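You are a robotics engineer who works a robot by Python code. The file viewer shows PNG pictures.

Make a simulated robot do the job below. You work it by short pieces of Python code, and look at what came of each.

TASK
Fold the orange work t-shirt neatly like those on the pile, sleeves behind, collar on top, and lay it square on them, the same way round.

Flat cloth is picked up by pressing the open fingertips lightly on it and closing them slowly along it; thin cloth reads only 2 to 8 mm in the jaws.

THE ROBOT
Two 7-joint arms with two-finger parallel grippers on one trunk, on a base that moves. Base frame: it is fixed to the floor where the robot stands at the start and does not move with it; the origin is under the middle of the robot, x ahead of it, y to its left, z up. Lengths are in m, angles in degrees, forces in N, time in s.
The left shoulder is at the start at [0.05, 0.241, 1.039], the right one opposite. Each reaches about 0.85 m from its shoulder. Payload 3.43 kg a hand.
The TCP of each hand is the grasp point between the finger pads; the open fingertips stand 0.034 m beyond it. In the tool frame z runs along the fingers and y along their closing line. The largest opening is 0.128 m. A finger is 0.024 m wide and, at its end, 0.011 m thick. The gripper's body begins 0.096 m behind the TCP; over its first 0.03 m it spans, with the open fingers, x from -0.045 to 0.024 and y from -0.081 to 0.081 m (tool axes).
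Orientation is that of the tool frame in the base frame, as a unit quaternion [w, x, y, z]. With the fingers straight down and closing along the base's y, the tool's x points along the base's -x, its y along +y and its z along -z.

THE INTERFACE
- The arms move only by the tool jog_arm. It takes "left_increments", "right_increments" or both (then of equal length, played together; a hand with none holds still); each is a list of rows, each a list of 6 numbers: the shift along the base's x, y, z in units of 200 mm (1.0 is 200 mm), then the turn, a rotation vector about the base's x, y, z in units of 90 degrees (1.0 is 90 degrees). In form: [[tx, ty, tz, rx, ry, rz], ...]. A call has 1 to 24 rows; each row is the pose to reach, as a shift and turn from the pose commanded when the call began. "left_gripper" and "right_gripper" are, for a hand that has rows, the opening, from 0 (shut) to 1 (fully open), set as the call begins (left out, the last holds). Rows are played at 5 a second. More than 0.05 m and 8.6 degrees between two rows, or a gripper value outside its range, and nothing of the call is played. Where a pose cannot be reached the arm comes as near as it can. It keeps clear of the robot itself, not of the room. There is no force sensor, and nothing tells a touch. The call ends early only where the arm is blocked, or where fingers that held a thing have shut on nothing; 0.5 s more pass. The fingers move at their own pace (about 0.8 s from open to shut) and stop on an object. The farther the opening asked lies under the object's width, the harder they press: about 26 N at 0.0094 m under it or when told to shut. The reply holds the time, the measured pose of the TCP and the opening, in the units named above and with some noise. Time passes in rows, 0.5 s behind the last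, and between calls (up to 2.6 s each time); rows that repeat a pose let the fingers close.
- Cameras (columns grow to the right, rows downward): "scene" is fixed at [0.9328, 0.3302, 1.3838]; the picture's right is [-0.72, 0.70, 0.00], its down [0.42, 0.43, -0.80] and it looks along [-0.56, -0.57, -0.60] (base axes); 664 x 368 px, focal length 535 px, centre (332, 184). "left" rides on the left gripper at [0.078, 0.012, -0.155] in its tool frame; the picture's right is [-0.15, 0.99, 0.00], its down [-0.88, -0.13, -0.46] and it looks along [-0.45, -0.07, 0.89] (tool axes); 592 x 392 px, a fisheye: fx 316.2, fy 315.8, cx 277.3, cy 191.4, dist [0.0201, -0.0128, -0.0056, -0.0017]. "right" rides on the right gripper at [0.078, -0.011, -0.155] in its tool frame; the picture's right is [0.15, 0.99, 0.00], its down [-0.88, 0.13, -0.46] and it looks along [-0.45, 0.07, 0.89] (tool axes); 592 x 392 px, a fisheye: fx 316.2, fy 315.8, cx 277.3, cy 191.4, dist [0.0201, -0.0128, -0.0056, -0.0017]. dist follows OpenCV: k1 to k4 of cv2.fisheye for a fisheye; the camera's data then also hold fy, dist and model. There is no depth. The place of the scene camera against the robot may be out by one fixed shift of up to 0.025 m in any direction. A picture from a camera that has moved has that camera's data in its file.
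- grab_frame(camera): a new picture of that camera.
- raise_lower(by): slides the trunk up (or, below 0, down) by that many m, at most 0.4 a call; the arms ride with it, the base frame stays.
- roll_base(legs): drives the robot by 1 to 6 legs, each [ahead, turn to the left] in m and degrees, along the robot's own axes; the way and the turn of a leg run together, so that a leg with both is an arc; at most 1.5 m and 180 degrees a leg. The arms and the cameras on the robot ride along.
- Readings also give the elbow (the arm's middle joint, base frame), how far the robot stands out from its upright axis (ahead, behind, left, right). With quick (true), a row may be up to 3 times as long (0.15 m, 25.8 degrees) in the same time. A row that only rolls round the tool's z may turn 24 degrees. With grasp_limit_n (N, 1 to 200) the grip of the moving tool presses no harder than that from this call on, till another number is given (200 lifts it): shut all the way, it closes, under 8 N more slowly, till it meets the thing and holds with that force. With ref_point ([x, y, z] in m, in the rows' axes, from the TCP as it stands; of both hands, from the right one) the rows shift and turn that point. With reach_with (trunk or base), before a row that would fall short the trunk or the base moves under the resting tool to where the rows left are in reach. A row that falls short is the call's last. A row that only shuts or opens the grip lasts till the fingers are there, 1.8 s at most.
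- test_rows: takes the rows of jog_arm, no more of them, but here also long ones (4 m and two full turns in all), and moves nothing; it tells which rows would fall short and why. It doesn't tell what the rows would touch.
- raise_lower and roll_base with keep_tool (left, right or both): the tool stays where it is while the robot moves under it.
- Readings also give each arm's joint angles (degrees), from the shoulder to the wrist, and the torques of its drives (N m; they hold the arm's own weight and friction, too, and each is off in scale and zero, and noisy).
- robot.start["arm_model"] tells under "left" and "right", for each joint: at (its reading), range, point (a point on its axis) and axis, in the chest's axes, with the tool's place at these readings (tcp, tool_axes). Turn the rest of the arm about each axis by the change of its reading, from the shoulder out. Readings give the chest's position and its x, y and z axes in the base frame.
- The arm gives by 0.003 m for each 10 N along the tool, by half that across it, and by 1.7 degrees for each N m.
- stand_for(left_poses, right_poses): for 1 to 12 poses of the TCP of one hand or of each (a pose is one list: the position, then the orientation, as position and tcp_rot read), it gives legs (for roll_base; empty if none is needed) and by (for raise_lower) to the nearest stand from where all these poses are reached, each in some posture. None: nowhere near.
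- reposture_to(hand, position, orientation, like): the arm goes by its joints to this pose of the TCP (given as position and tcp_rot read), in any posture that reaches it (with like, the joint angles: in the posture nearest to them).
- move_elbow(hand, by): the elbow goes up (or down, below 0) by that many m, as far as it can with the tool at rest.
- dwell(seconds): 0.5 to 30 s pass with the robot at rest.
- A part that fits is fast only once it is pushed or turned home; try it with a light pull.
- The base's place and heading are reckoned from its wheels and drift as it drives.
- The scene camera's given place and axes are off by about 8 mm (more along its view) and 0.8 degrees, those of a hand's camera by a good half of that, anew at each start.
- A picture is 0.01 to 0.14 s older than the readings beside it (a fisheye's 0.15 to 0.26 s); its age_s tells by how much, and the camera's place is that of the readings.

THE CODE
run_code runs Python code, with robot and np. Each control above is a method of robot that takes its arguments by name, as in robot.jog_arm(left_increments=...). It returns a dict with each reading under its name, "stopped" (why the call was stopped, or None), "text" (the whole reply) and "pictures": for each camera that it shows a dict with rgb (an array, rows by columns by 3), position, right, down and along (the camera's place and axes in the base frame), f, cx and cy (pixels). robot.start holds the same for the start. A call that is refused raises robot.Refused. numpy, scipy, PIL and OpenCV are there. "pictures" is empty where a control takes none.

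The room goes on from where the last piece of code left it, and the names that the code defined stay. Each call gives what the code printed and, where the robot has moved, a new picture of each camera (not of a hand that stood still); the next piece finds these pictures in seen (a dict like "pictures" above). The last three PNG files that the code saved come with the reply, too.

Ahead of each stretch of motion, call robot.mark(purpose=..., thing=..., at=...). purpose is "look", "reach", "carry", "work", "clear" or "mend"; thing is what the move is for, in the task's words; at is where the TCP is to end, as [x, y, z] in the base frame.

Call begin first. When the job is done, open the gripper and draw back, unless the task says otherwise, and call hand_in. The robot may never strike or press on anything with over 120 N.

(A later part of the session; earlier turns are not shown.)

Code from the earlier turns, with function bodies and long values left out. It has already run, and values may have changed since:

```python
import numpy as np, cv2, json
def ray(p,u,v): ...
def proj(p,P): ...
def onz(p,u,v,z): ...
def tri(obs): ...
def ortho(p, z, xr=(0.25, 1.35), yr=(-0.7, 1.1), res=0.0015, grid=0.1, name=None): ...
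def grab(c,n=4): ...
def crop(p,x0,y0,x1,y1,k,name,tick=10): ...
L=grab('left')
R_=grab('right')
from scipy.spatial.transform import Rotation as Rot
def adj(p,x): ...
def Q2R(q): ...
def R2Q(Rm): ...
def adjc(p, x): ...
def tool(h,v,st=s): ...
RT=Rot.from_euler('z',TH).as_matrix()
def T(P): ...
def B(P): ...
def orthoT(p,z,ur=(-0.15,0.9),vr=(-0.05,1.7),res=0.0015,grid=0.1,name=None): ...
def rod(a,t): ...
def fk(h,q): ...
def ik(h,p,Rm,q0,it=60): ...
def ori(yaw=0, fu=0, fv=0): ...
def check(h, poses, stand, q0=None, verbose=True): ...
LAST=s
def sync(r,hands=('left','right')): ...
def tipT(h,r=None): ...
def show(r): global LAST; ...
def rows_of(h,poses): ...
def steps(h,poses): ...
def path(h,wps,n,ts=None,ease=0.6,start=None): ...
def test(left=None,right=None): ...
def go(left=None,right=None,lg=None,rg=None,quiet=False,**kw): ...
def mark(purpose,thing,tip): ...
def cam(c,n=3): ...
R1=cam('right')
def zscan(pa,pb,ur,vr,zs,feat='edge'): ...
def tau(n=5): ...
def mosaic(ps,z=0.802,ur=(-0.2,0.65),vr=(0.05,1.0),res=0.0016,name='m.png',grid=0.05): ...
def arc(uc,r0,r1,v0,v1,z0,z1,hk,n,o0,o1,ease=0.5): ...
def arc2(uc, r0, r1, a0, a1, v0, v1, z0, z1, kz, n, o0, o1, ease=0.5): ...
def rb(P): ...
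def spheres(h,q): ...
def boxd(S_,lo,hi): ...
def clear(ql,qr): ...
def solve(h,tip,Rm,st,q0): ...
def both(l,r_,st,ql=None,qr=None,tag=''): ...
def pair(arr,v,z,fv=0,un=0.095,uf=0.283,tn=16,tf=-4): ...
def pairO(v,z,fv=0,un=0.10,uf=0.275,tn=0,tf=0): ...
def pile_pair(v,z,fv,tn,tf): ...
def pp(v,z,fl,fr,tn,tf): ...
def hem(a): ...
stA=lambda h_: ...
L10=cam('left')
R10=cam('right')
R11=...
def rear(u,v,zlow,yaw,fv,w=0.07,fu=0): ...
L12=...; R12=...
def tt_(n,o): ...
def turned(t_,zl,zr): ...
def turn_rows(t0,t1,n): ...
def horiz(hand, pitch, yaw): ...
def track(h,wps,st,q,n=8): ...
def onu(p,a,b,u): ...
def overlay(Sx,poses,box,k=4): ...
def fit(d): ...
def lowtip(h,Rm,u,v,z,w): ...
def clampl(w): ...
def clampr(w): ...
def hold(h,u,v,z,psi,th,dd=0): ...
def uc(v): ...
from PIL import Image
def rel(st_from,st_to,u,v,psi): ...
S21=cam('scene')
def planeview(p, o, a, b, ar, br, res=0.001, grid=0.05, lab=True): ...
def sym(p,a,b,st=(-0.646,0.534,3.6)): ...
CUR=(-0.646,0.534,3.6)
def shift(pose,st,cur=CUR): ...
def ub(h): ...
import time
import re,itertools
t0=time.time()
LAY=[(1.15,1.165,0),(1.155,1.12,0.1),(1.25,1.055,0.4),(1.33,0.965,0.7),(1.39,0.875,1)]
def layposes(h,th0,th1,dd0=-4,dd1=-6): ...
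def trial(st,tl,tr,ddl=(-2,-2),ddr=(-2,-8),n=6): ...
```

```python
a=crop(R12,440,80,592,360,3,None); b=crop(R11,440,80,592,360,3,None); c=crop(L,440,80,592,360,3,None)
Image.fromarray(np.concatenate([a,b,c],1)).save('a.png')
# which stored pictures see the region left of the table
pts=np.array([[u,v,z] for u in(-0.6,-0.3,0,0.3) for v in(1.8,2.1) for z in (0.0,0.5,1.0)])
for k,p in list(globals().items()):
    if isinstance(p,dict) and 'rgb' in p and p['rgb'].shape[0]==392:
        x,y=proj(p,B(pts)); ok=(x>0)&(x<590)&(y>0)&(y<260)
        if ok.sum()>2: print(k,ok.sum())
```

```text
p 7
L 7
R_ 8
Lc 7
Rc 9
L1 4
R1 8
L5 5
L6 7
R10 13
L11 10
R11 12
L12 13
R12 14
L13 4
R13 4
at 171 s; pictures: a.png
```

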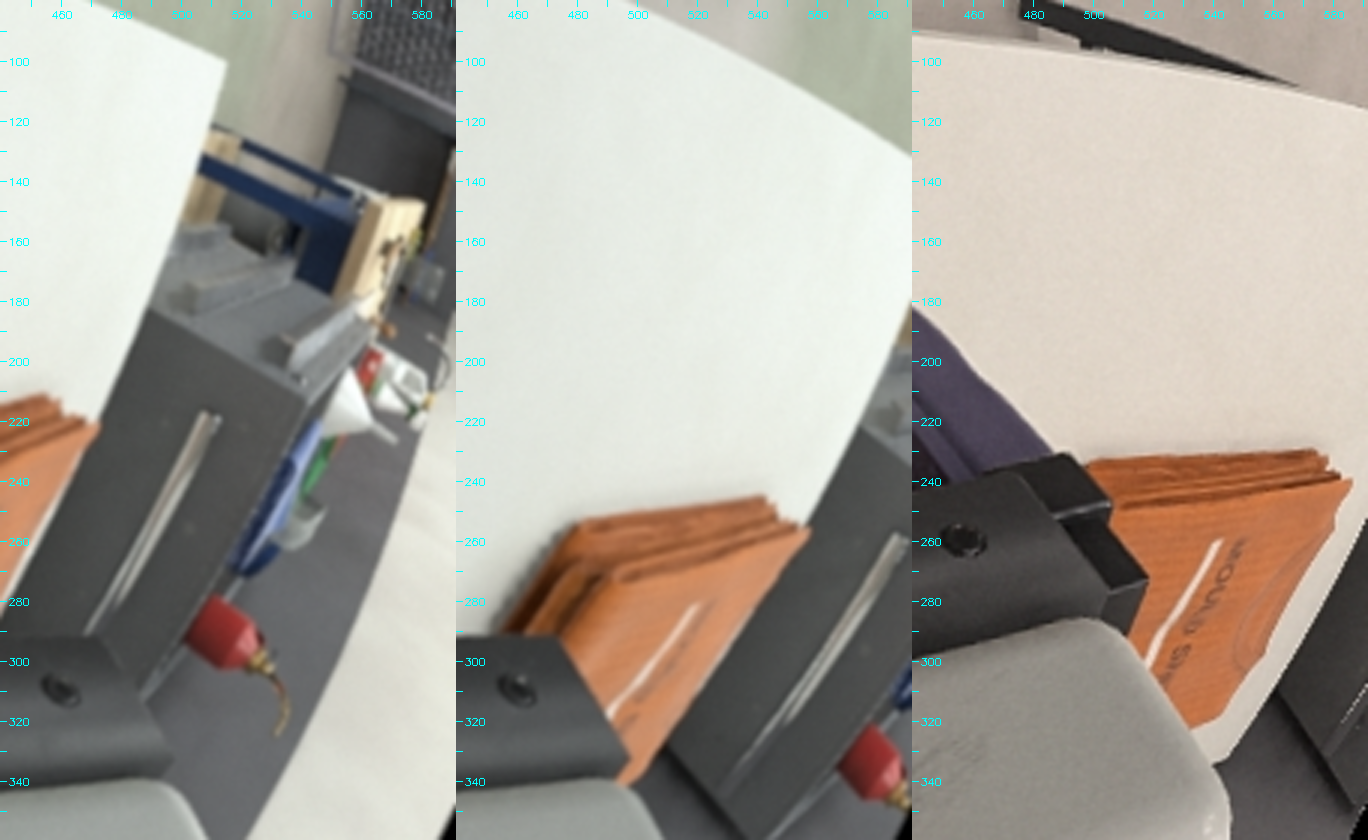

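```python
tt_('oil can',[(R12,512,291),(R11,578,334)])
tt_('handle end',[(R12,510,217),(R11,588,258)])
tt_('cab far edge',[(R12,488,312),(R11,543,358),(L,587,350)])
for n,px in(('cab top corner',(541,210)),('cab top far',(488,312)),('cab front corner',(566,178)),('wood bench',(578,148)),('cab foot',(503,155))):
    o,d=ray(R12,*px); o=T(o); d=d@RT
    print(n,[ (o+d*(v-o[1])/d[1]).round(2).tolist() for v in(1.7,1.9,2.1,2.4)])
Image.fromarray(np.concatenate([orthoT(p,0.0,(-1.6,1.0),(0.8,3.2),0.006,0.2) for p in(L12,R12,L)],1)).save('a.png')
Image.fromarray(np.concatenate([np.concatenate([L10['rgb'],R10['rgb']],1),np.concatenate([R_['rgb'],R1['rgb']],1)],0)).save('b.png')
```

```text
oil can [0.558 1.79  1.003] [0.0005, 0.0005]
handle end [0.33  1.735 0.877] [0.001, 0.001]
cab far edge [0.625 1.656 0.977] [0.0253, 0.0154, 0.0138]
cab top corner [[0.25, 1.7, 0.96], [0.3, 1.9, 0.94], [0.35, 2.1, 0.92], [0.43, 2.4, 0.9]]
cab top far [[0.62, 1.7, 0.98], [0.75, 1.9, 0.96], [0.88, 2.1, 0.95], [1.07, 2.4, 0.93]]
cab front corner [[0.14, 1.7, 0.99], [0.17, 1.9, 0.98], [0.19, 2.1, 0.97], [0.23, 2.4, 0.95]]
wood bench [[0.05, 1.7, 0.99], [0.06, 1.9, 0.98], [0.07, 2.1, 0.97], [0.08, 2.4, 0.95]]
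cab foot [[0.17, 1.7, 0.79], [0.2, 1.9, 0.73], [0.23, 2.1, 0.68], [0.28, 2.4, 0.6]]
at 171 s; pictures: a.png, b.png
```

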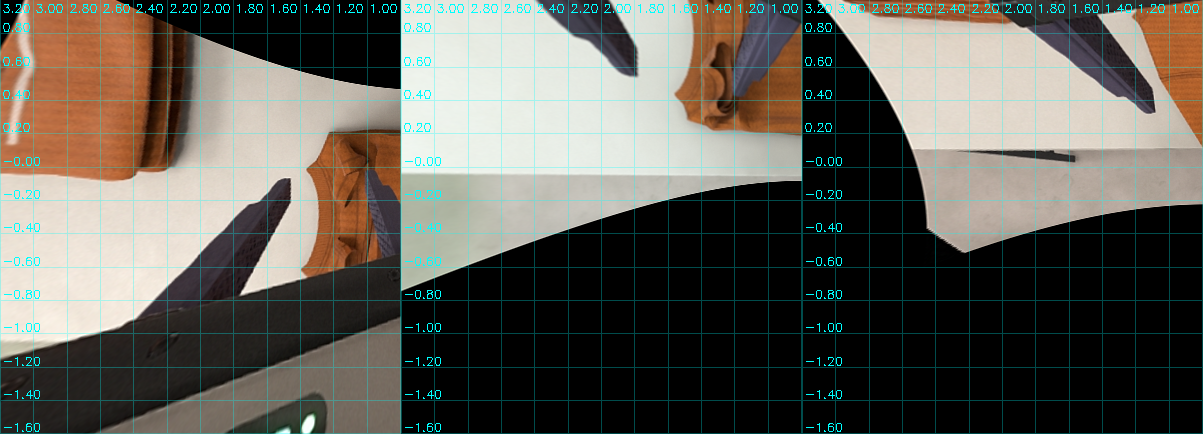

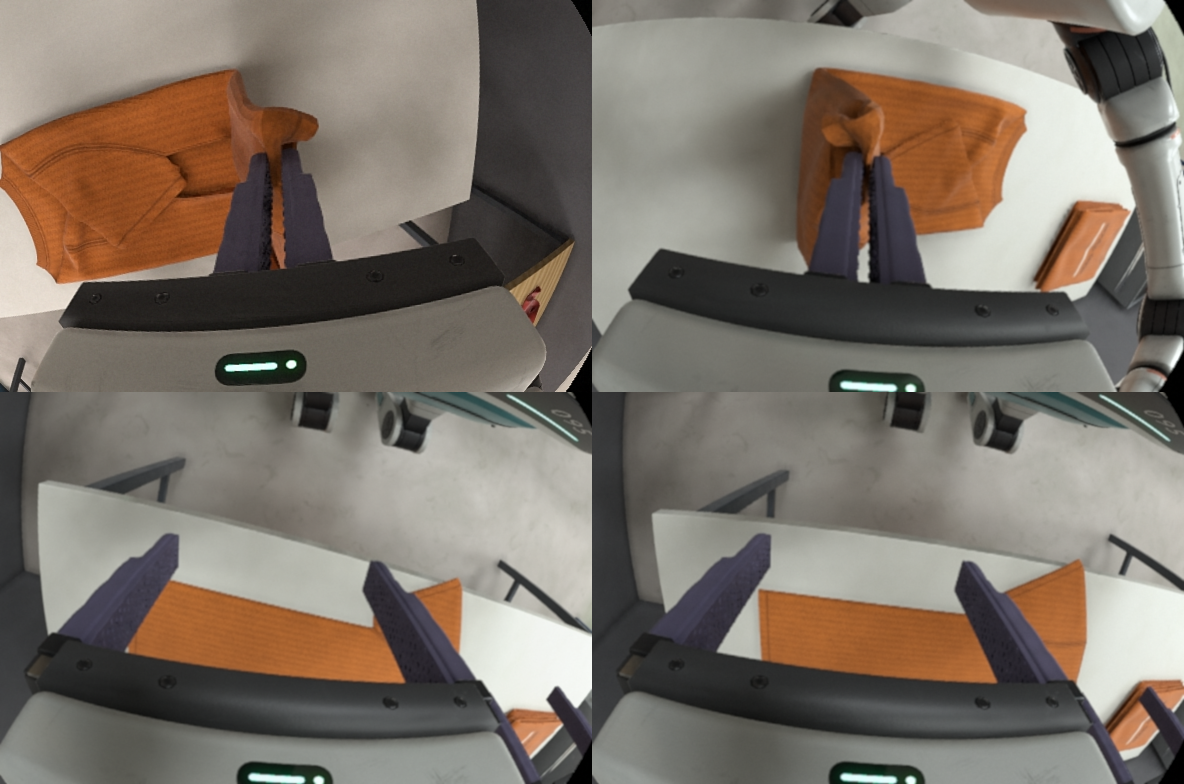

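```python
print('shin vent',sym(S21,(592,321),(508,266)))
print('thigh seam low',sym(S21,(617,231),(526,186)))
print('knee top',sym(S21,(600,250),(516,207)))
print('ankle',sym(S21,(590,340),(508,287)))
for px,y in(((625,281),0.19),((603,300),0.19),((569,280),0.08),((601,210),0.09),((613,181),0.09),((644,140),0.11)):
    o,d=ray(S21,*px); Rb=Rot.from_euler('z',3.6,degrees=True).as_matrix(); o=(T(o)-[-0.646,0.534,0])@Rb; d=(d@RT)@Rb
    print(px,(o+d*(y-o[1])/d[1]).round(3))
for hd,vb,tr1 in itertools.product((5,10,14),(1.46,1.50),(-35,-45)):
    st=(ub(hd),vb,hd)
    print(hd,vb,tr1,trial(st,(-65,-60),(-45,tr1)))
```

```text
shin vent (array([0.006, 0.137, 0.178]), 0.0001)
thigh seam low (array([0.061, 0.12 , 0.529]), 0.0035)
knee top (array([0.101, 0.113, 0.485]), 0.0047)
ankle (array([-0.045,  0.141,  0.048]), 0.0035)
(625, 281) [0.111 0.19  0.456]
(603, 300) [0.221 0.19  0.474]
(569, 280) [0.124 0.08  0.378]
(601, 210) [0.122 0.09  0.61 ]
(613, 181) [0.117 0.09  0.688]
(644, 140) [0.095 0.11  0.792]
5 1.46 -35 right 10 the arm would meet the robot's bod 0.027
5 1.46 -45 right 10 the arm would meet the robot's bod 0.087
5 1.5 -35 OK
5 1.5 -45 right 10 the arm would meet the robot's bod 0.03
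10 1.46 -35 OK
10 1.46 -45 right 10 the arm would meet the robot's bod 0.063
10 1.5 -35 OK
10 1.5 -45 right 10 the arm is stretched 0.011
14 1.46 -35 OK
14 1.46 -45 right 10 the arm is stretched 0.046
14 1.5 -35 left 6, 7 the arm would meet the robot's bod 0.035
14 1.5 -45 left 6, 7 the arm would meet the robot's bod 0.035
at 171 s; pictures: scene
```

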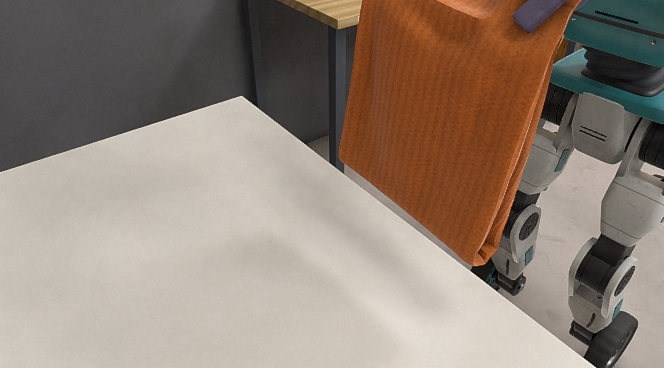

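```python
ST=(-0.14,1.475,10)
def eased(n,e=0.6):
    t=np.arange(1,n+1)/n; return np.clip(t-e*np.sin(2*np.pi*t)/(2*np.pi),0,1)
ue,ve,pe=rel(np.array(ST),CUR,uc(1.15),1.15,86.5); print(ue,ve,pe)
def turnposes(h,th1,ss,dd=-2):
    return [hold(h,0.04+(ue-0.04)*s,0.615+(ve-0.615)*s,1.179-0.004*s,pe*s,38+(th1-38)*s,dd*s) for s in ss]
def parse(tx): return 'OK' if tx.startswith('every') else ' | '.join(m[0][:5]+' '+m[1]+' '+m[2][:34]+' '+m[3] for m in re.findall(r'(left|right) hand would fall short: row ([\d, ]+) \(row \d+: ([^;]*); short by ([\d.]+)',tx))
def chk(P): return parse(robot.test_rows(**{h+'_increments':rows_of(h,p) for h,p in P.items()})['text'])
for tl0,tr0,tl1,tr1 in((-62,-50,-58,-35),(-62,-60,-58,-35),(-58,-52,-55,-38),(-55,-55,-55,-40),(-65,-45,-60,-35)):
    P={}
    for h,t,dd in(('left',(tl0,tl1),(-2,-2)),('right',(tr0,tr1),(-2,-8))):
        lp=[shift(p,ST) for p in layposes(h,*t,*dd)]
        P[h]=turnposes(h,t[0],np.arange(1,13)/12)+lp[1:]
    print(tl0,tr0,tl1,tr1,chk(P))
P={'left':turnposes('left',-62,eased(24,0.5)),'right':turnposes('right',-50,eased(24,0.5))}
print(steps('left',P['left']),steps('right',P['right']),chk(P))
ql=np.radians(LAST['left_joint angles']); qr=np.radians(LAST['right_joint angles'])
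for i in range(2,24,3):
    ql,qr=both(P['left'][i],P['right'][i],(*CUR,1.204),ql,qr,str(i))
def drive(st,legs,n=10):
    u,v,h=st; out=[]
    for a,t in legs:
        for i in range(n):
            hm=np.radians(h+t/n/2); u+=a/n*np.cos(hm); v+=a/n*np.sin(hm); h+=t/n; out.append((u,v,h))
    return np.array(out)
from scipy.optimize import fsolve
def mk(x,H=85,Rr=0.42): return [[x[0],H-CUR[2]],[x[1],0],[Rr*np.radians(H-ST[2]),ST[2]-H]]
x=fsolve(lambda x:drive(CUR,mk(x),50)[-1,:2]-ST[:2],[0.2,0.4]); LEGS=mk(x); print(np.round(LEGS,3))
```

```text
-0.14483249416217603 0.15074692914825244 80.1
-62 -50 -58 -35 left 10, 11 the arm would meet the robot's bod 0.029 | right 5, 6, 7, 8, 9, 10, 11, 12, 13 the arm is stretched 0.032
-62 -60 -58 -35 left 9, 10, 11, 12 the arm would meet the robot's bod 0.003 | right 4, 5, 6, 7, 8, 9, 10, 11, 12, 13, 14 the arm is stretched 0.02
-58 -52 -55 -38 left 10, 11 the arm would meet the robot's bod 0.04 | right 4, 5, 6, 7, 8, 9, 10, 11, 12, 13, 16 the arm is stretched 0.005
-55 -55 -55 -40 left 9, 10, 11, 12 the arm would meet the robot's bod 0.023 | right 4, 5, 6, 7, 8, 9, 10, 11, 12, 13, 16 the arm is stretched 0.012
-65 -45 -60 -35 left 10, 11, 12 the arm would meet the robot's bod 0.015 | right 5, 6, 7, 8, 9, 10, 11, 12 the arm is stretched 0.021
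(np.float64(0.036), np.float64(8.0)) (np.float64(0.0217), np.float64(7.4)) left 18, 19, 20, 21, 22, 23, 24 the arm would meet the robot's bod 0.023 | right 10, 11, 12, 13, 14, 15, 16, 17, 18, 19, 20, 21, 22, 23, 24 the arm is stretched 0.019
2          h   4 err 0.000 0.000 arms 0.046 chest 0.075 L [  93   23  -55   68 -106   87  -53] R [ 119   12 -102   59  -90   81  -43]
5          h   4 err 0.000 0.000 arms 0.046 chest 0.083 L [104  19 -72  65 -92  86 -36] R [117  14 -99  50 -84  87 -63]
8          h   4 err 0.000 0.000 arms 0.047 chest 0.060 L [111   9 -82  58 -77  87 -17] R [114   5 -99  18 -81 100 -99]
11         h   4 err 0.000 0.034 arms 0.044 chest 0.051 L [112   1 -84  54 -65  84   6] R [ 114    8 -102   18  -84  109 -120]
14         h   4 err 0.000 0.041 arms 0.020 chest 0.045 L [110  -2 -83  62 -61  69  34] R [ 113    8 -108   18  -92  114 -142]
17         h   4 err 0.000 0.018 arms -0.039 chest 0.040 L [108  -5 -85  72 -67  49  60] R [ 111    7 -111   18 -103  114 -159]
20         h   4 err 0.000 0.000 arms -0.038 chest 0.028 L [110  -9 -90  78 -80  33  86] R [ 114   13 -120   34 -101  111 -160]
23         h   4 err 0.000 0.000 arms -0.019 chest 0.016 L [ 110  -14  -93   79 -103   26  115] R [ 119   21 -125   52 -102  110 -156]
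[[  0.185  81.4  ]
 [  0.447   0.   ]
 [  0.55  -75.   ]]
at 171 s; pictures: scene
```

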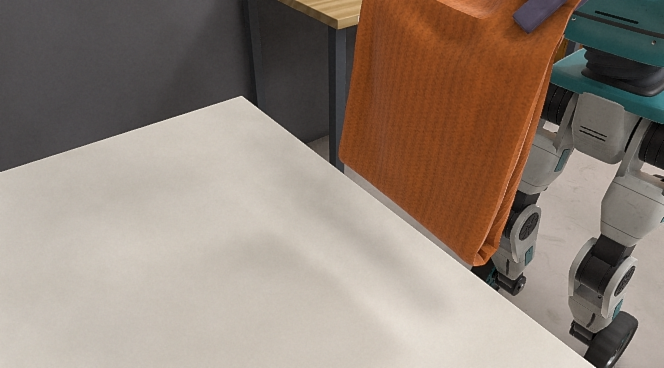

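```python
def turnposes(h,th1,ss,st,pull=0.08,dd=-2,z1=1.17,v0=1.15,lag=1.0):
    ue,ve,pe=rel(np.array(st),CUR,uc(v0),v0,86.5)
    return [hold(h,0.04+(ue-0.04)*s-pull*4*s*(1-s),0.615+(ve-0.615)*s,1.179+(z1-1.179)*s,pe*s,38+(th1-38)*s**lag,dd*s) for s in ss]
def offl(P,idx):
    ql=np.radians(LAST['left_joint angles']); qr=np.radians(LAST['right_joint angles']); out=[]
    for i in range(len(P['left'])):
        ql,el=solve('left',*P['left'][i],(*CUR,1.204),ql); qr,er=solve('right',*P['right'][i],(*CUR,1.204),qr)
        if i in idx: out.append((round(float(clear(ql,qr)[0]),3),round(float(clear(ql,qr)[1]),3),round(float(max(el,er)),3)))
    return out
for st in ((-0.135,1.44,10),(-0.14,1.475,10),(-0.15,1.43,15),(-0.167,1.40,20)):
  for tl0,tr0 in((-60,-20),(-70,-25),(-70,-35),(-60,-35)):
    P={}
    for h,t,dd in(('left',(tl0,-58),(-2,-2)),('right',(tr0,-30),(-2,-8))):
        lp=[shift(p,st) for p in layposes(h,*t,*dd)]
        P[h]=turnposes(h,t[0],np.arange(1,13)/12,st)+lp[1:]
    print(st,tl0,tr0,chk(P),offl(P,(8,11,12,13,15)))
```

```text
(-0.135, 1.44, 10) -60 -20 OK [(0.09, 0.063, 0.0), (0.053, 0.031, 0.0), (0.078, 0.037, 0.0), (0.093, 0.08, 0.0), (0.074, 0.032, 0.0)]
(-0.135, 1.44, 10) -70 -25 OK [(0.099, 0.074, 0.0), (0.067, 0.045, 0.0), (0.089, 0.046, 0.0), (0.096, 0.082, 0.0), (0.074, 0.032, 0.0)]
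(-0.135, 1.44, 10) -70 -35 OK [(0.081, 0.074, 0.0), (0.044, 0.045, 0.0), (0.07, 0.046, 0.0), (0.09, 0.082, 0.0), (0.074, 0.032, 0.0)]
(-0.135, 1.44, 10) -60 -35 OK [(0.066, 0.063, 0.0), (0.019, 0.031, 0.0), (0.049, 0.037, 0.0), (0.076, 0.08, 0.0), (0.074, 0.032, 0.0)]
(-0.14, 1.475, 10) -60 -20 OK [(0.09, 0.05, 0.0), (0.036, 0.015, 0.0), (0.064, 0.022, 0.0), (0.093, 0.065, 0.0), (0.074, 0.055, 0.0)]
(-0.14, 1.475, 10) -70 -25 OK [(0.099, 0.062, 0.0), (0.052, 0.029, 0.0), (0.078, 0.032, 0.0), (0.096, 0.067, 0.0), (0.074, 0.055, 0.0)]
(-0.14, 1.475, 10) -70 -35 OK [(0.081, 0.062, 0.0), (0.032, 0.029, 0.0), (0.059, 0.032, 0.0), (0.087, 0.067, 0.0), (0.074, 0.055, 0.0)]
(-0.14, 1.475, 10) -60 -35 OK [(0.066, 0.05, 0.0), (0.007, 0.015, 0.0), (0.037, 0.022, 0.0), (0.075, 0.065, 0.0), (0.074, 0.055, 0.0)]
(-0.15, 1.43, 15) -60 -20 OK [(0.09, 0.053, 0.0), (0.056, 0.021, 0.0), (0.08, 0.027, 0.0), (0.093, 0.069, 0.0), (0.074, 0.048, 0.0)]
(-0.15, 1.43, 15) -70 -25 OK [(0.099, 0.064, 0.0), (0.071, 0.033, 0.0), (0.091, 0.037, 0.0), (0.096, 0.073, 0.0), (0.074, 0.048, 0.0)]
(-0.15, 1.43, 15) -70 -35 OK [(0.081, 0.064, 0.0), (0.048, 0.033, 0.0), (0.072, 0.037, 0.0), (0.09, 0.073, 0.0), (0.074, 0.048, 0.0)]
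(-0.15, 1.43, 15) -60 -35 OK [(0.066, 0.053, 0.0), (0.023, 0.021, 0.0), (0.051, 0.027, 0.0), (0.076, 0.069, 0.0), (0.074, 0.048, 0.0)]
(-0.167, 1.4, 20) -60 -20 OK [(0.09, 0.049, 0.0), (0.063, 0.019, 0.0), (0.084, 0.025, 0.0), (0.093, 0.064, 0.0), (0.074, 0.035, 0.001)]
(-0.167, 1.4, 20) -70 -25 OK [(0.099, 0.059, 0.0), (0.076, 0.027, 0.0), (0.095, 0.033, 0.0), (0.096, 0.068, 0.0), (0.074, 0.035, 0.001)]
(-0.167, 1.4, 20) -70 -35 OK [(0.081, 0.059, 0.0), (0.052, 0.027, 0.0), (0.075, 0.033, 0.0), (0.09, 0.068, 0.0), (0.074, 0.035, 0.001)]
(-0.167, 1.4, 20) -60 -35 OK [(0.066, 0.049, 0.0), (0.027, 0.019, 0.0), (0.056, 0.025, 0.0), (0.076, 0.064, 0.0), (0.074, 0.035, 0.001)]
at 171 s; pictures: scene
```

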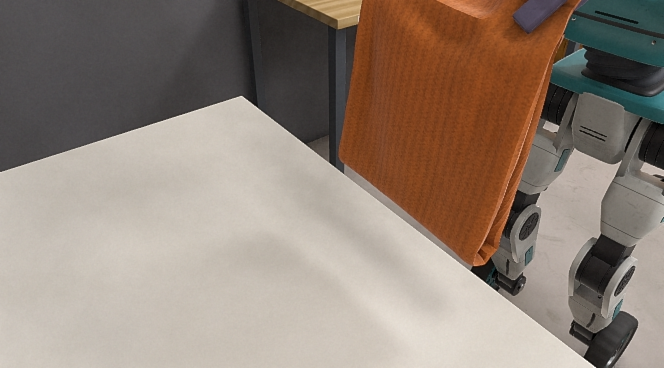

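```python
ST=(-0.14,1.455,10)
DV={'left':0.012,'right':-0.004}
P={h:turnposes(h,t,eased(24,0.5),ST,v0=1.145+DV[h],z1=1.175) for h,t in(('left',-62),('right',-30))}
print(steps('left',P['left']),steps('right',P['right']),chk(P),offl(P,(5,11,17,23)))
print([round(float(np.linalg.norm(a[0]-b[0])),4) for a,b in zip(P['left'],P['right'])])
Q={h:P[h][1::2]+[shift(p,ST) for p in layposes(h,*t,*dd)][1:] for h,t,dd in(('left',(-62,-58),(-2,-2)),('right',(-30,-32),(-2,-8)))}
print(chk(Q))
if chk(P)=='OK' and chk(Q)=='OK':
    mark('carry','folded orange t-shirt',(P['left'][-1][0]+P['right'][-1][0])/2)
    r=go(P['left'],P['right'])
```

```text
(np.float64(0.0351), np.float64(8.0)) (np.float64(0.0226), np.float64(6.5)) OK [(0.05, 0.106, 0.0), (0.068, 0.077, 0.0), (0.08, 0.055, 0.0), (0.034, 0.031, 0.0)]
[0.2013, 0.2017, 0.2021, 0.2025, 0.203, 0.2035, 0.2041, 0.2046, 0.2052, 0.2057, 0.206, 0.2062, 0.2063, 0.2062, 0.2059, 0.2056, 0.2051, 0.2045, 0.204, 0.2035, 0.203, 0.2025, 0.2021, 0.2016]
OK
t 176.6 stopped None base [-0.646  0.534] 3.6 chest z 1.2039 out [0.63, 0.28, 0.3, 0.44]
  left tip [-0.2291  0.1925  1.176 ] cmd [-0.2291  0.1928  1.175 ] z-axis [ 0.26 -0.87 -0.43] y-axis [-0.08 -0.46  0.88] w 0.0058 
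     q [82.9, -13.5, -67.4, 85.6, -121.7, 52.1, 100.6] tau [11.34, -1.13, 7.26, 1.96, -0.22, -1.03, -0.07]
  right tip [-0.0339  0.1422  1.1755] cmd [-0.0338  0.1425  1.175 ] z-axis [ 0.05 -0.51 -0.86] y-axis [ 0.14  0.85 -0.5 ] w 0.0071 
     q [122.3, 26.7, -118.0, 49.9, -91.5, 106.3, -157.5] tau [20.8, -2.64, 2.54, -2.94, -0.57, 0.07, -0.1]
at 177 s; pictures: scene, right, left
```

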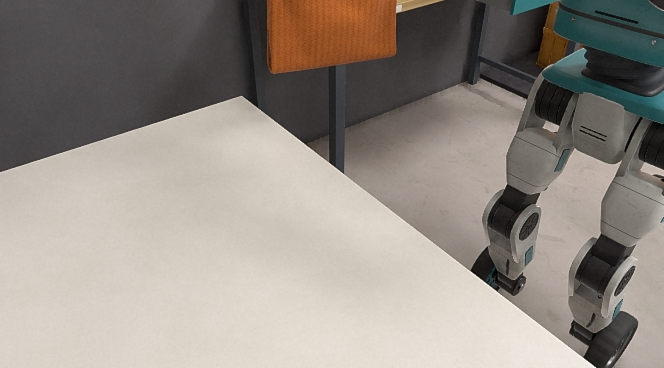

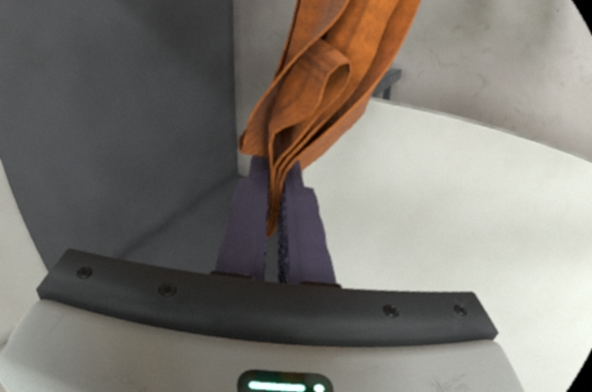

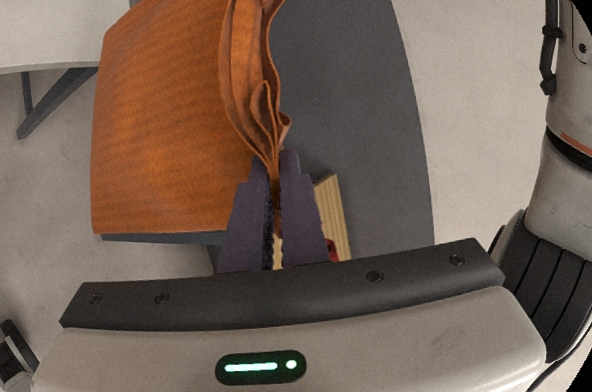

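```python
S22=cam('scene');L22=cam('left');R22=cam('right')
a=crop(S22,250,0,420,100,4,'a.png'); crop(S22,490,0,664,200,5,'b.png')
a=crop(L22,70,0,330,260,3,None); b=crop(R22,190,0,450,260,3,None); Image.fromarray(np.concatenate([a,b],1)).save('c.png')
tt_('near corner',[(L22,93,233),(S22,396,55)])
tt_('far corner',[(L22,105,38),(S22,270,72)])
```

```text
near corner [-0.277  0.205  0.894] [0.0028, 0.0028]
far corner [-0.013  0.116  0.896] [0.0006, 0.0006]
at 177 s; pictures: a.png, b.png, c.png
```

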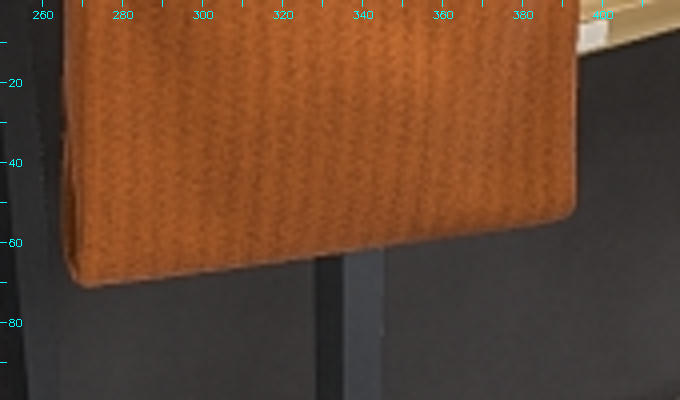

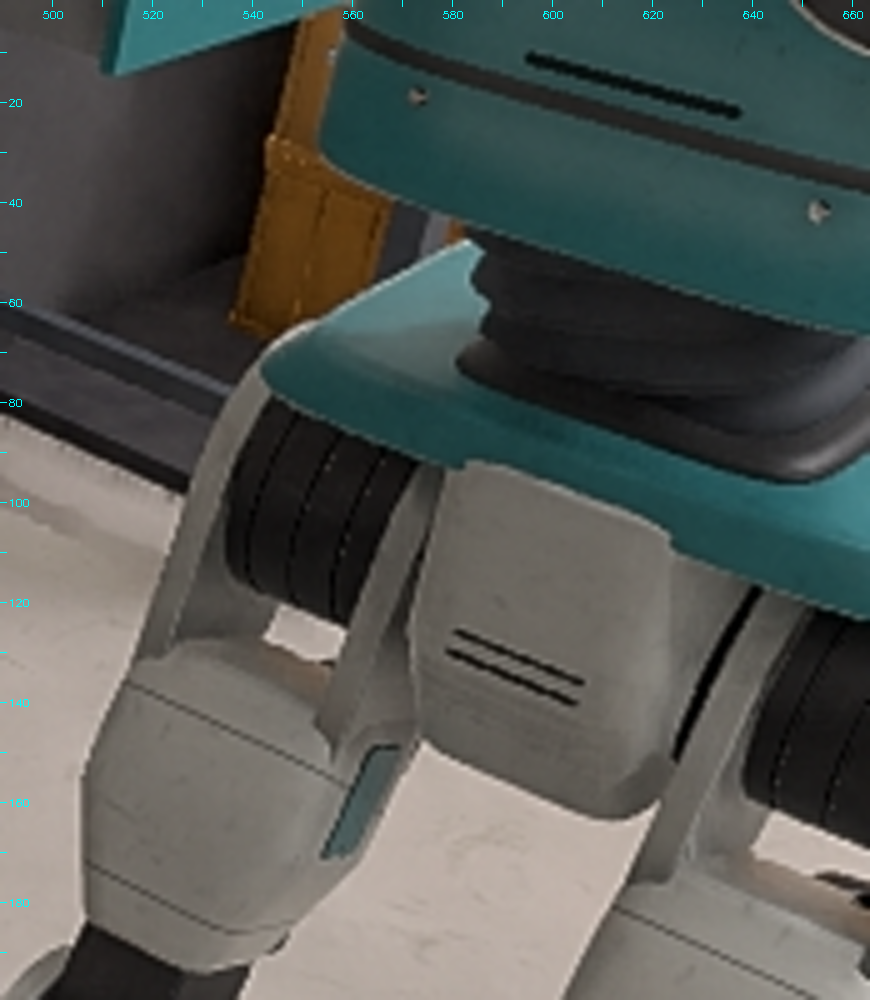

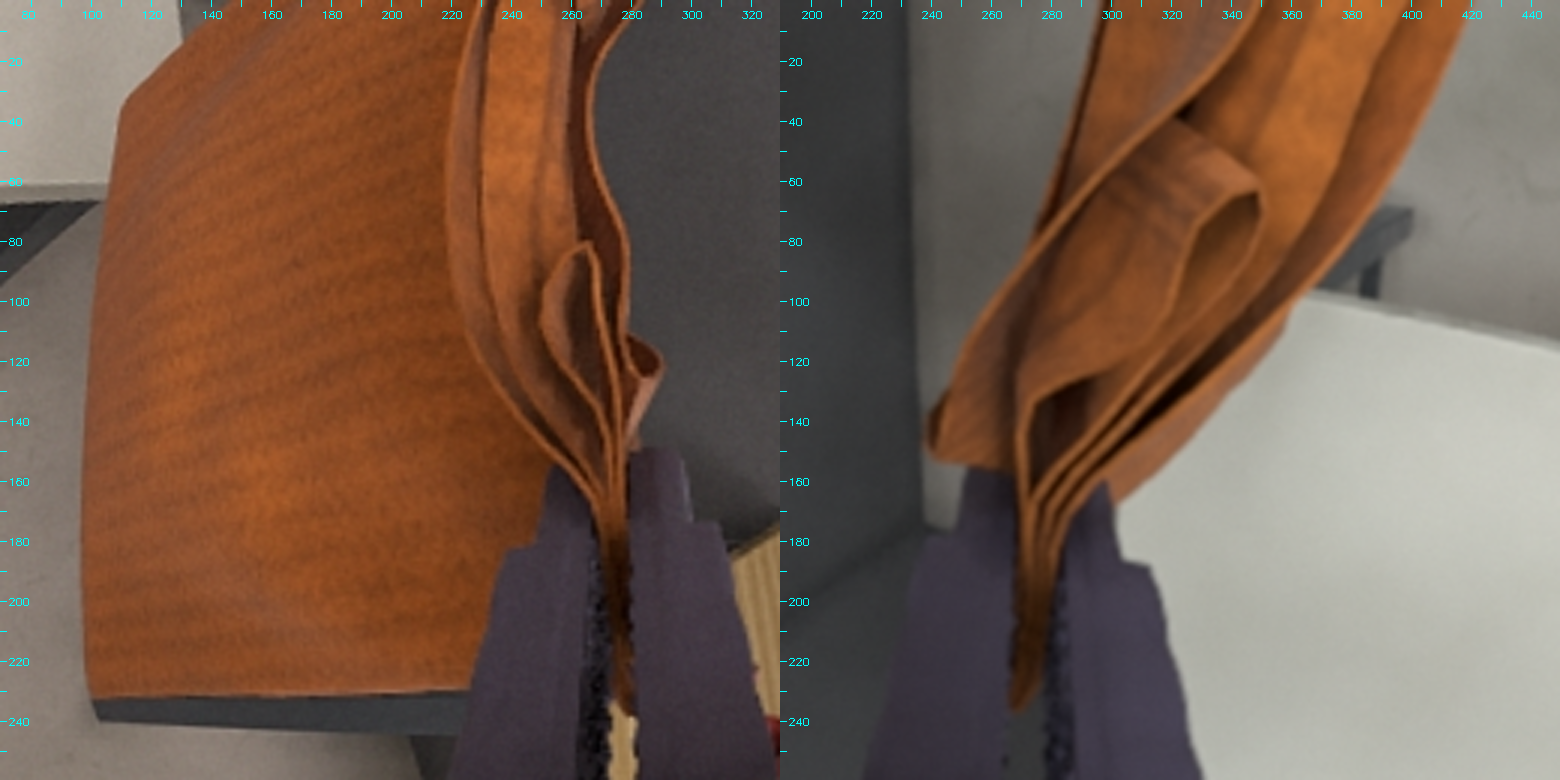

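```python
def told(p,d=(-0.005,0.008,0)):
    q=dict(p); q['position']=np.array(p['position'])-RT@np.array(d); return q
Xn,e1=tri([(L22,100.5,232),(told(S22),392.5,53)]); Xf,e2=tri([(L22,111,35),(told(S22),269.5,70.5)])
Xn,Xf=T(Xn),T(Xf); print(Xn,Xf,e1,e2,np.linalg.norm(Xn-Xf))
I3=np.eye(3)
n_,f_=shift((Xn,I3),CUR,ST)[0],shift((Xf,I3),CUR,ST)[0]
print('at stand',n_.round(3),f_.round(3),((n_+f_)/2).round(3),np.degrees(np.arctan2(*(f_-n_)[[1,0]])), 'uc',uc(1.115))
print([shift(tipT(h),CUR,ST)[0].round(3) for h in('left','right')])
print('thigh seam',sym(S22,(612,180),(558,156)))
for px,y in(((541,72),-0.19),((533,100),-0.2),((526,115),-0.2),((535,105),-0.18),((506,156),-0.19)):
    o,d=ray(told(S22),*px); Rb=Rot.from_euler('z',3.6,degrees=True).as_matrix(); o=(T(o)-[-0.646,0.534,0])@Rb; d=(d@RT)@Rb
    print(px,[(o+d*(z-o[2])/d[2]).round(3).tolist() for z in(0.83,0.79,0.75)])
```

```text
[-0.27617187  0.18888143  0.8929    ] [-0.00812562  0.10614024  0.8977    ] [0.0029, 0.0029] [0.0003, 0.0003] 0.2805671755569422
at stand [0.266 1.153 0.893] [0.542 1.101 0.898] [0.404 1.127 0.895] -10.754543284027084 uc 0.39863
[array([0.312, 1.162, 1.175]), array([0.512, 1.134, 1.175])]
thigh seam (array([0.051, 0.067, 0.644]), 0.0015)
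(541, 72) [[0.058, -0.17, 0.83], [-0.023, -0.211, 0.79], [-0.104, -0.253, 0.75]]
(533, 100) [[0.19, -0.104, 0.83], [0.119, -0.141, 0.79], [0.047, -0.178, 0.75]]
(526, 115) [[0.256, -0.077, 0.83], [0.19, -0.112, 0.79], [0.123, -0.147, 0.75]]
(535, 105) [[0.206, -0.089, 0.83], [0.136, -0.125, 0.79], [0.065, -0.16, 0.75]]
(506, 156) [[0.411, -0.016, 0.83], [0.356, -0.046, 0.79], [0.3, -0.076, 0.75]]
at 177 s; pictures: none, as the robot has not moved
```

```python
x=fsolve(lambda x:drive(CUR,mk(x),50)[-1,:2]-ST[:2],[0.2,0.4]); LEGS=[[float(a),float(b)] for a,b in mk(x)]; print(np.round(LEGS,3))
tr=drive(CUR,LEGS,12)
dm=min(np.linalg.norm(shift((Xf,I3),CUR,s)[0][:2]-[0.25,1.73]) for s in tr); print('far corner to cabinet',dm)
assert dm>0.1
mark('carry','folded orange t-shirt',(0.41,1.15,1.175))
r=robot.roll_base(legs=LEGS); sync(r); show(r); print(r['text'][:400])
```

```text
[[  0.188  81.4  ]
 [  0.425   0.   ]
 [  0.55  -75.   ]]
far corner to cabinet 0.1501779525544263
t 190.8 stopped stopped in leg 3: the robot was blocked (the scanner: something stands in the base's way); the commanded pose is now the measured one base [-0.217  1.421] 16.1 chest z 1.2039 out [0.63, 0.28, 0.3, 0.44]
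  left tip [0.265  1.1785 1.1761] cmd [0.265  1.1785 1.1761] z-axis [ 0.44 -0.79 -0.43] y-axis [ 0.02 -0.46  0.89] w 0.0058 
     q [82.8, -13.4, -67.2, 85.5, -121.1, 52.0, 99.8] tau [11.66, -1.58, 6.7, 1.7, -0.39, -1.06, -0.1]
  right tip [0.4672 1.1726 1.1761] cmd [0.4672 1.1726 1.1761] z-axis [ 0.16 -0.49 -0.86] y-axis [-0.04  0.86 -0.5 ] w 0.0068 
     q [122.1, 26.3, -118.0, 49.1, -91.6, 106.6, -157.7] tau [20.31, -2.18, 2.4, -3.27, -0.61, 0.05, -0.01]
t: 190.8
left_position: [0.7212, 0.5669, 1.1906]
left_tcp_rot: [0.513, 0.841, 0.073, 0.156]
left_gripper_width: 0.0058
left_joint angles: [82.8, -13.4, -67.2, 85.5, -121.1, 52.0, 99.8]
left_joint torques: [11.66, -1.58, 6.7, 1.7, -0.39, -1.06, -0.1]
left_elbow: [0.606, 1.04, 1.174]
right_position: [0.9291, 0.5235, 1.2052]
right_tcp_rot: [0.056, 0.021, 0.963, -0.261]
right_gripper_width: 0.0068
rig
at 191 s; pictures: scene, right, left
```

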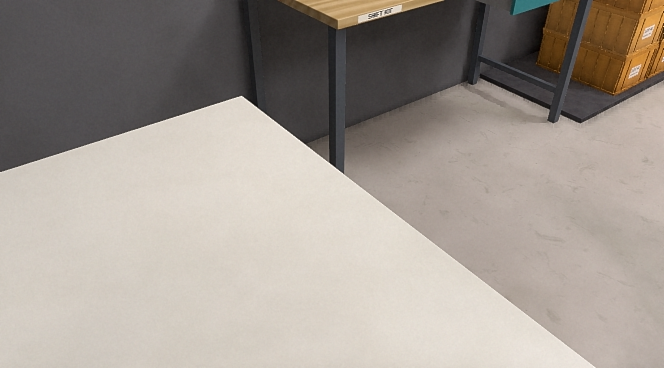

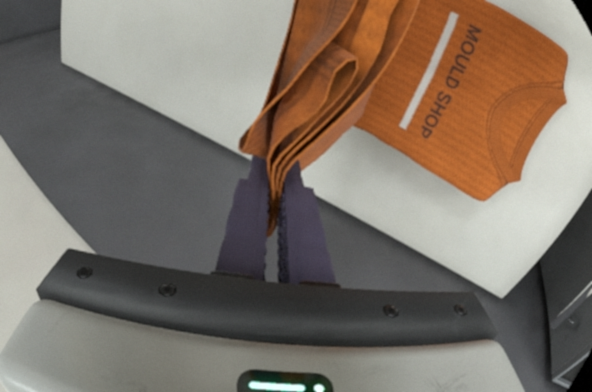

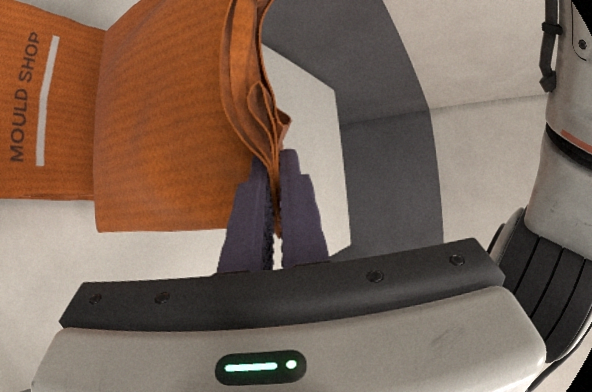

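```python
print(r['text'])
L23=cam('left');R23=cam('right')
mosaic([L23,R23],z=0.851,ur=(0.15,0.8),vr=(1.0,1.7),res=0.0011,name='a.png')
mosaic([L23,R23],z=0.80,ur=(-0.3,1.0),vr=(-0.2,2.0),res=0.003,grid=0.1,name='b.png')
print(robot.start.keys()); print({k:v for k,v in robot.start.items() if k not in('pictures','arm_model','text')})
```

```text
t: 190.8
left_position: [0.7212, 0.5669, 1.1906]
left_tcp_rot: [0.513, 0.841, 0.073, 0.156]
left_gripper_width: 0.0058
left_joint angles: [82.8, -13.4, -67.2, 85.5, -121.1, 52.0, 99.8]
left_joint torques: [11.66, -1.58, 6.7, 1.7, -0.39, -1.06, -0.1]
left_elbow: [0.606, 1.04, 1.174]
right_position: [0.9291, 0.5235, 1.2052]
right_tcp_rot: [0.056, 0.021, 0.963, -0.261]
right_gripper_width: 0.0068
right_joint angles: [122.1, 26.3, -118.0, 49.1, -91.6, 106.6, -157.7]
right_joint torques: [20.31, -2.18, 2.4, -3.27, -0.61, 0.05, -0.01]
right_elbow: [0.636, 0.525, 1.348]
trunk travel left (down, up): [-0.375, 0.026]
robot x, y, heading: [0.2859, 0.8414, 8.7]
stands out: [0.63, 0.28, 0.3, 0.44]
chest position: [0.2873, 0.8373, 1.2039]
chest axes: [[0.9883, 0.1526, -0.0001], [-0.1526, 0.9883, 0.0001], [0.0001, -0.0001, 1.0]]
stopped in leg 3: the robot was blocked (the scanner: something stands in the base's way); the commanded pose is now the measured one
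dict_keys(['stopped', 'text', 't', 'left_position', 'left_tcp_rot', 'left_gripper_width', 'left_joint angles', 'left_joint torques', 'left_elbow', 'right_position', 'right_tcp_rot', 'right_gripper_width', 'right_joint angles', 'right_joint torques', 'right_elbow', 'trunk travel left (down, up)', 'robot x, y, heading', 'stands out', 'chest position', 'chest axes', 'pictures', 'arm_model'])
{'stopped': None, 't': 0.0, 'left_position': [0.4281, 0.1024, 1.0807], 'left_tcp_rot': [0.0, 0.0, 1.0, -0.001], 'left_gripper_width': 0.1278, 'left_joint angles': [140.8, 20.8, -112.0, 81.2, -43.9, 97.3, -126.0], 'left_joint torques': [10.26, 0.24, 4.01, -4.11, -0.05, 0.07, -0.04], 'left_elbow': [0.243, 0.334, 1.264], 'right_position': [0.3096, -0.2074, 1.0749], 'right_tcp_rot': [-0.002, 0.001, 1.0, 0.001], 'right_gripper_width': 0.1278, 'right_joint angles': [-20.1, 135.0, 60.5, 111.2, -39.0, 98.1, -123.0], 'right_joint torques': [8.95, 3.44, 2.48, -5.52, -0.01, 0.01, -0.06], 'right_elbow': [0.139, -0.448, 1.253], 'trunk travel left (down, up)': [-0.21, 0.191], 'robot x, y, heading': [-0.0026, 0.0019, 0.1], 'stands out': [0.48, 0.28, 0.4, 0.52], 'chest position': [-0.0, 0.0, 1.039], 'chest axes': [[1.0, 0.0, 0.0], [0.0, 1.0, 0.0], [0.0, 0.0, 1.0]]}
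at 191 s; pictures: a.png, b.png
```

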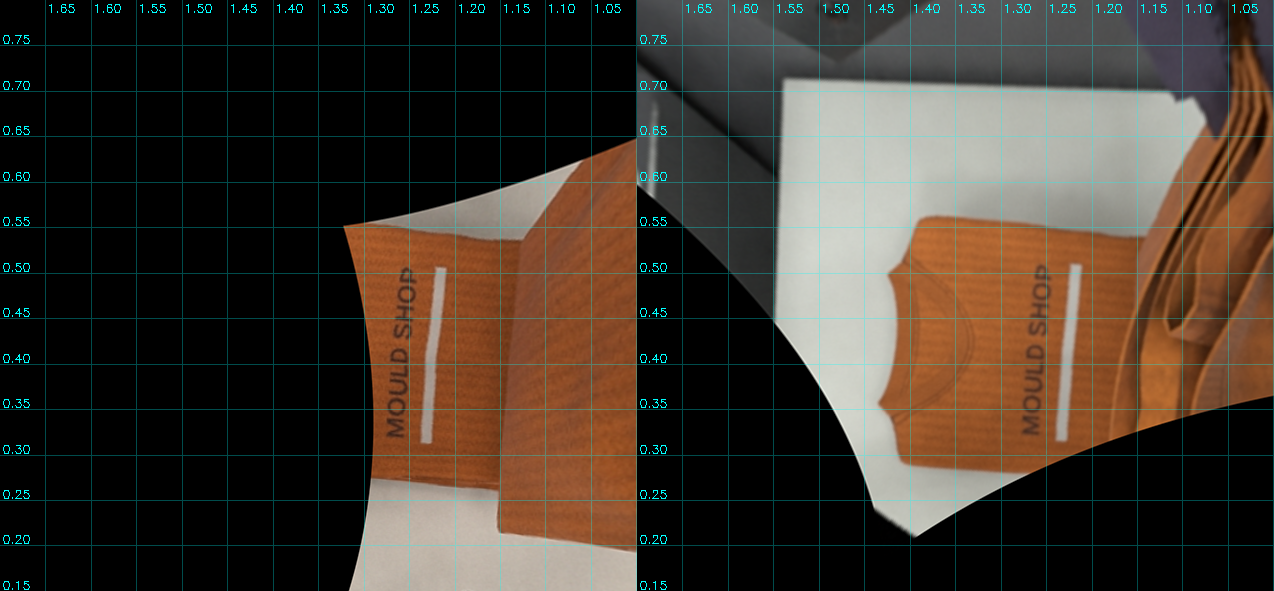

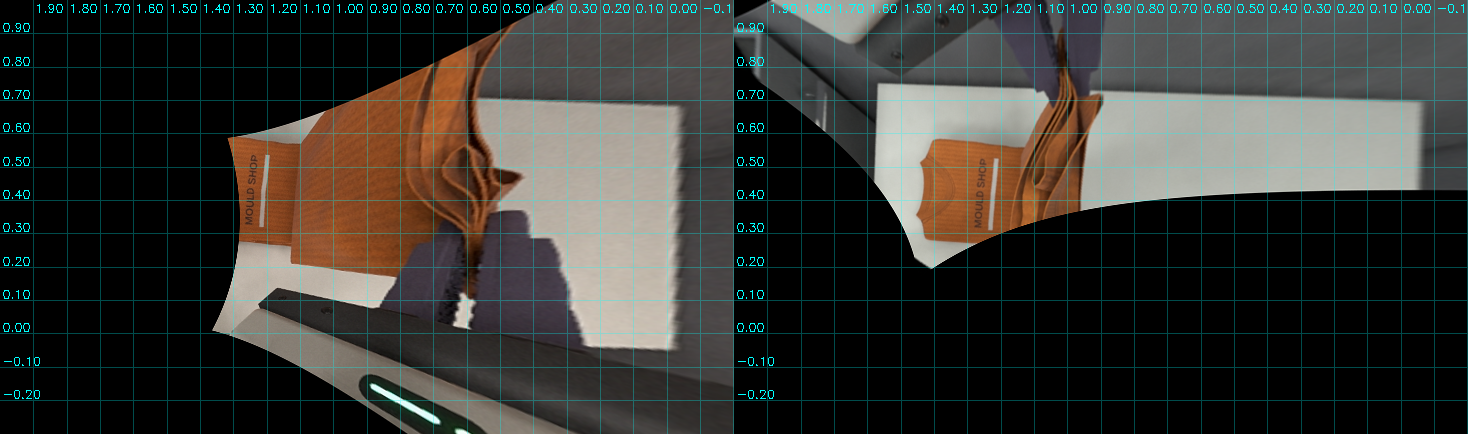

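```python
a=crop(R23,340,0,592,320,4,'a.png'); crop(L23,0,0,130,240,5,'b.png')
def findcorner(p,x,y):
    g=cv2.cvtColor(p['rgb'],cv2.COLOR_RGB2GRAY).astype(np.float32)
    c=cv2.cornerSubPix(g,np.array([[[x,y]]],np.float32),(5,5),(-1,-1),(3,40,0.01)); return c[0,0]
c1=findcorner(R23,502,297); c2=findcorner(R23,62,63); c3=findcorner(L23,335,90); print(c1,c2,c3)
A1=T(onz(R23,*c1,0.80)); A2=T(onz(R23,*c2,0.80)); A3=T(onz(L23,*c3,0.80)); print(A1,A2,A3,np.degrees(np.arctan2(*(A1-A2)[:2])),np.linalg.norm(A1-A2))
tt_('bar near end',[(L23,40.5,165),(R23,454,13)])
tt_('bar far end',[(L23,53.5,37),(R23,404,127)])
```

```text
[501.3757  298.13107] [61.0603   61.658203] [333.37836  89.61655]
[0.75112887 1.56949529 0.8       ] [ 0.69567405 -0.05989812  0.8       ] [ 0.68312363 -0.03464056  0.8       ] 1.9492537252253783 1.6303368092212216
bar near end [0.315 1.232 0.852] [0.0019, 0.0019]
bar far end [0.508 1.219 0.846] [0.002, 0.002]
at 191 s; pictures: a.png, b.png
```

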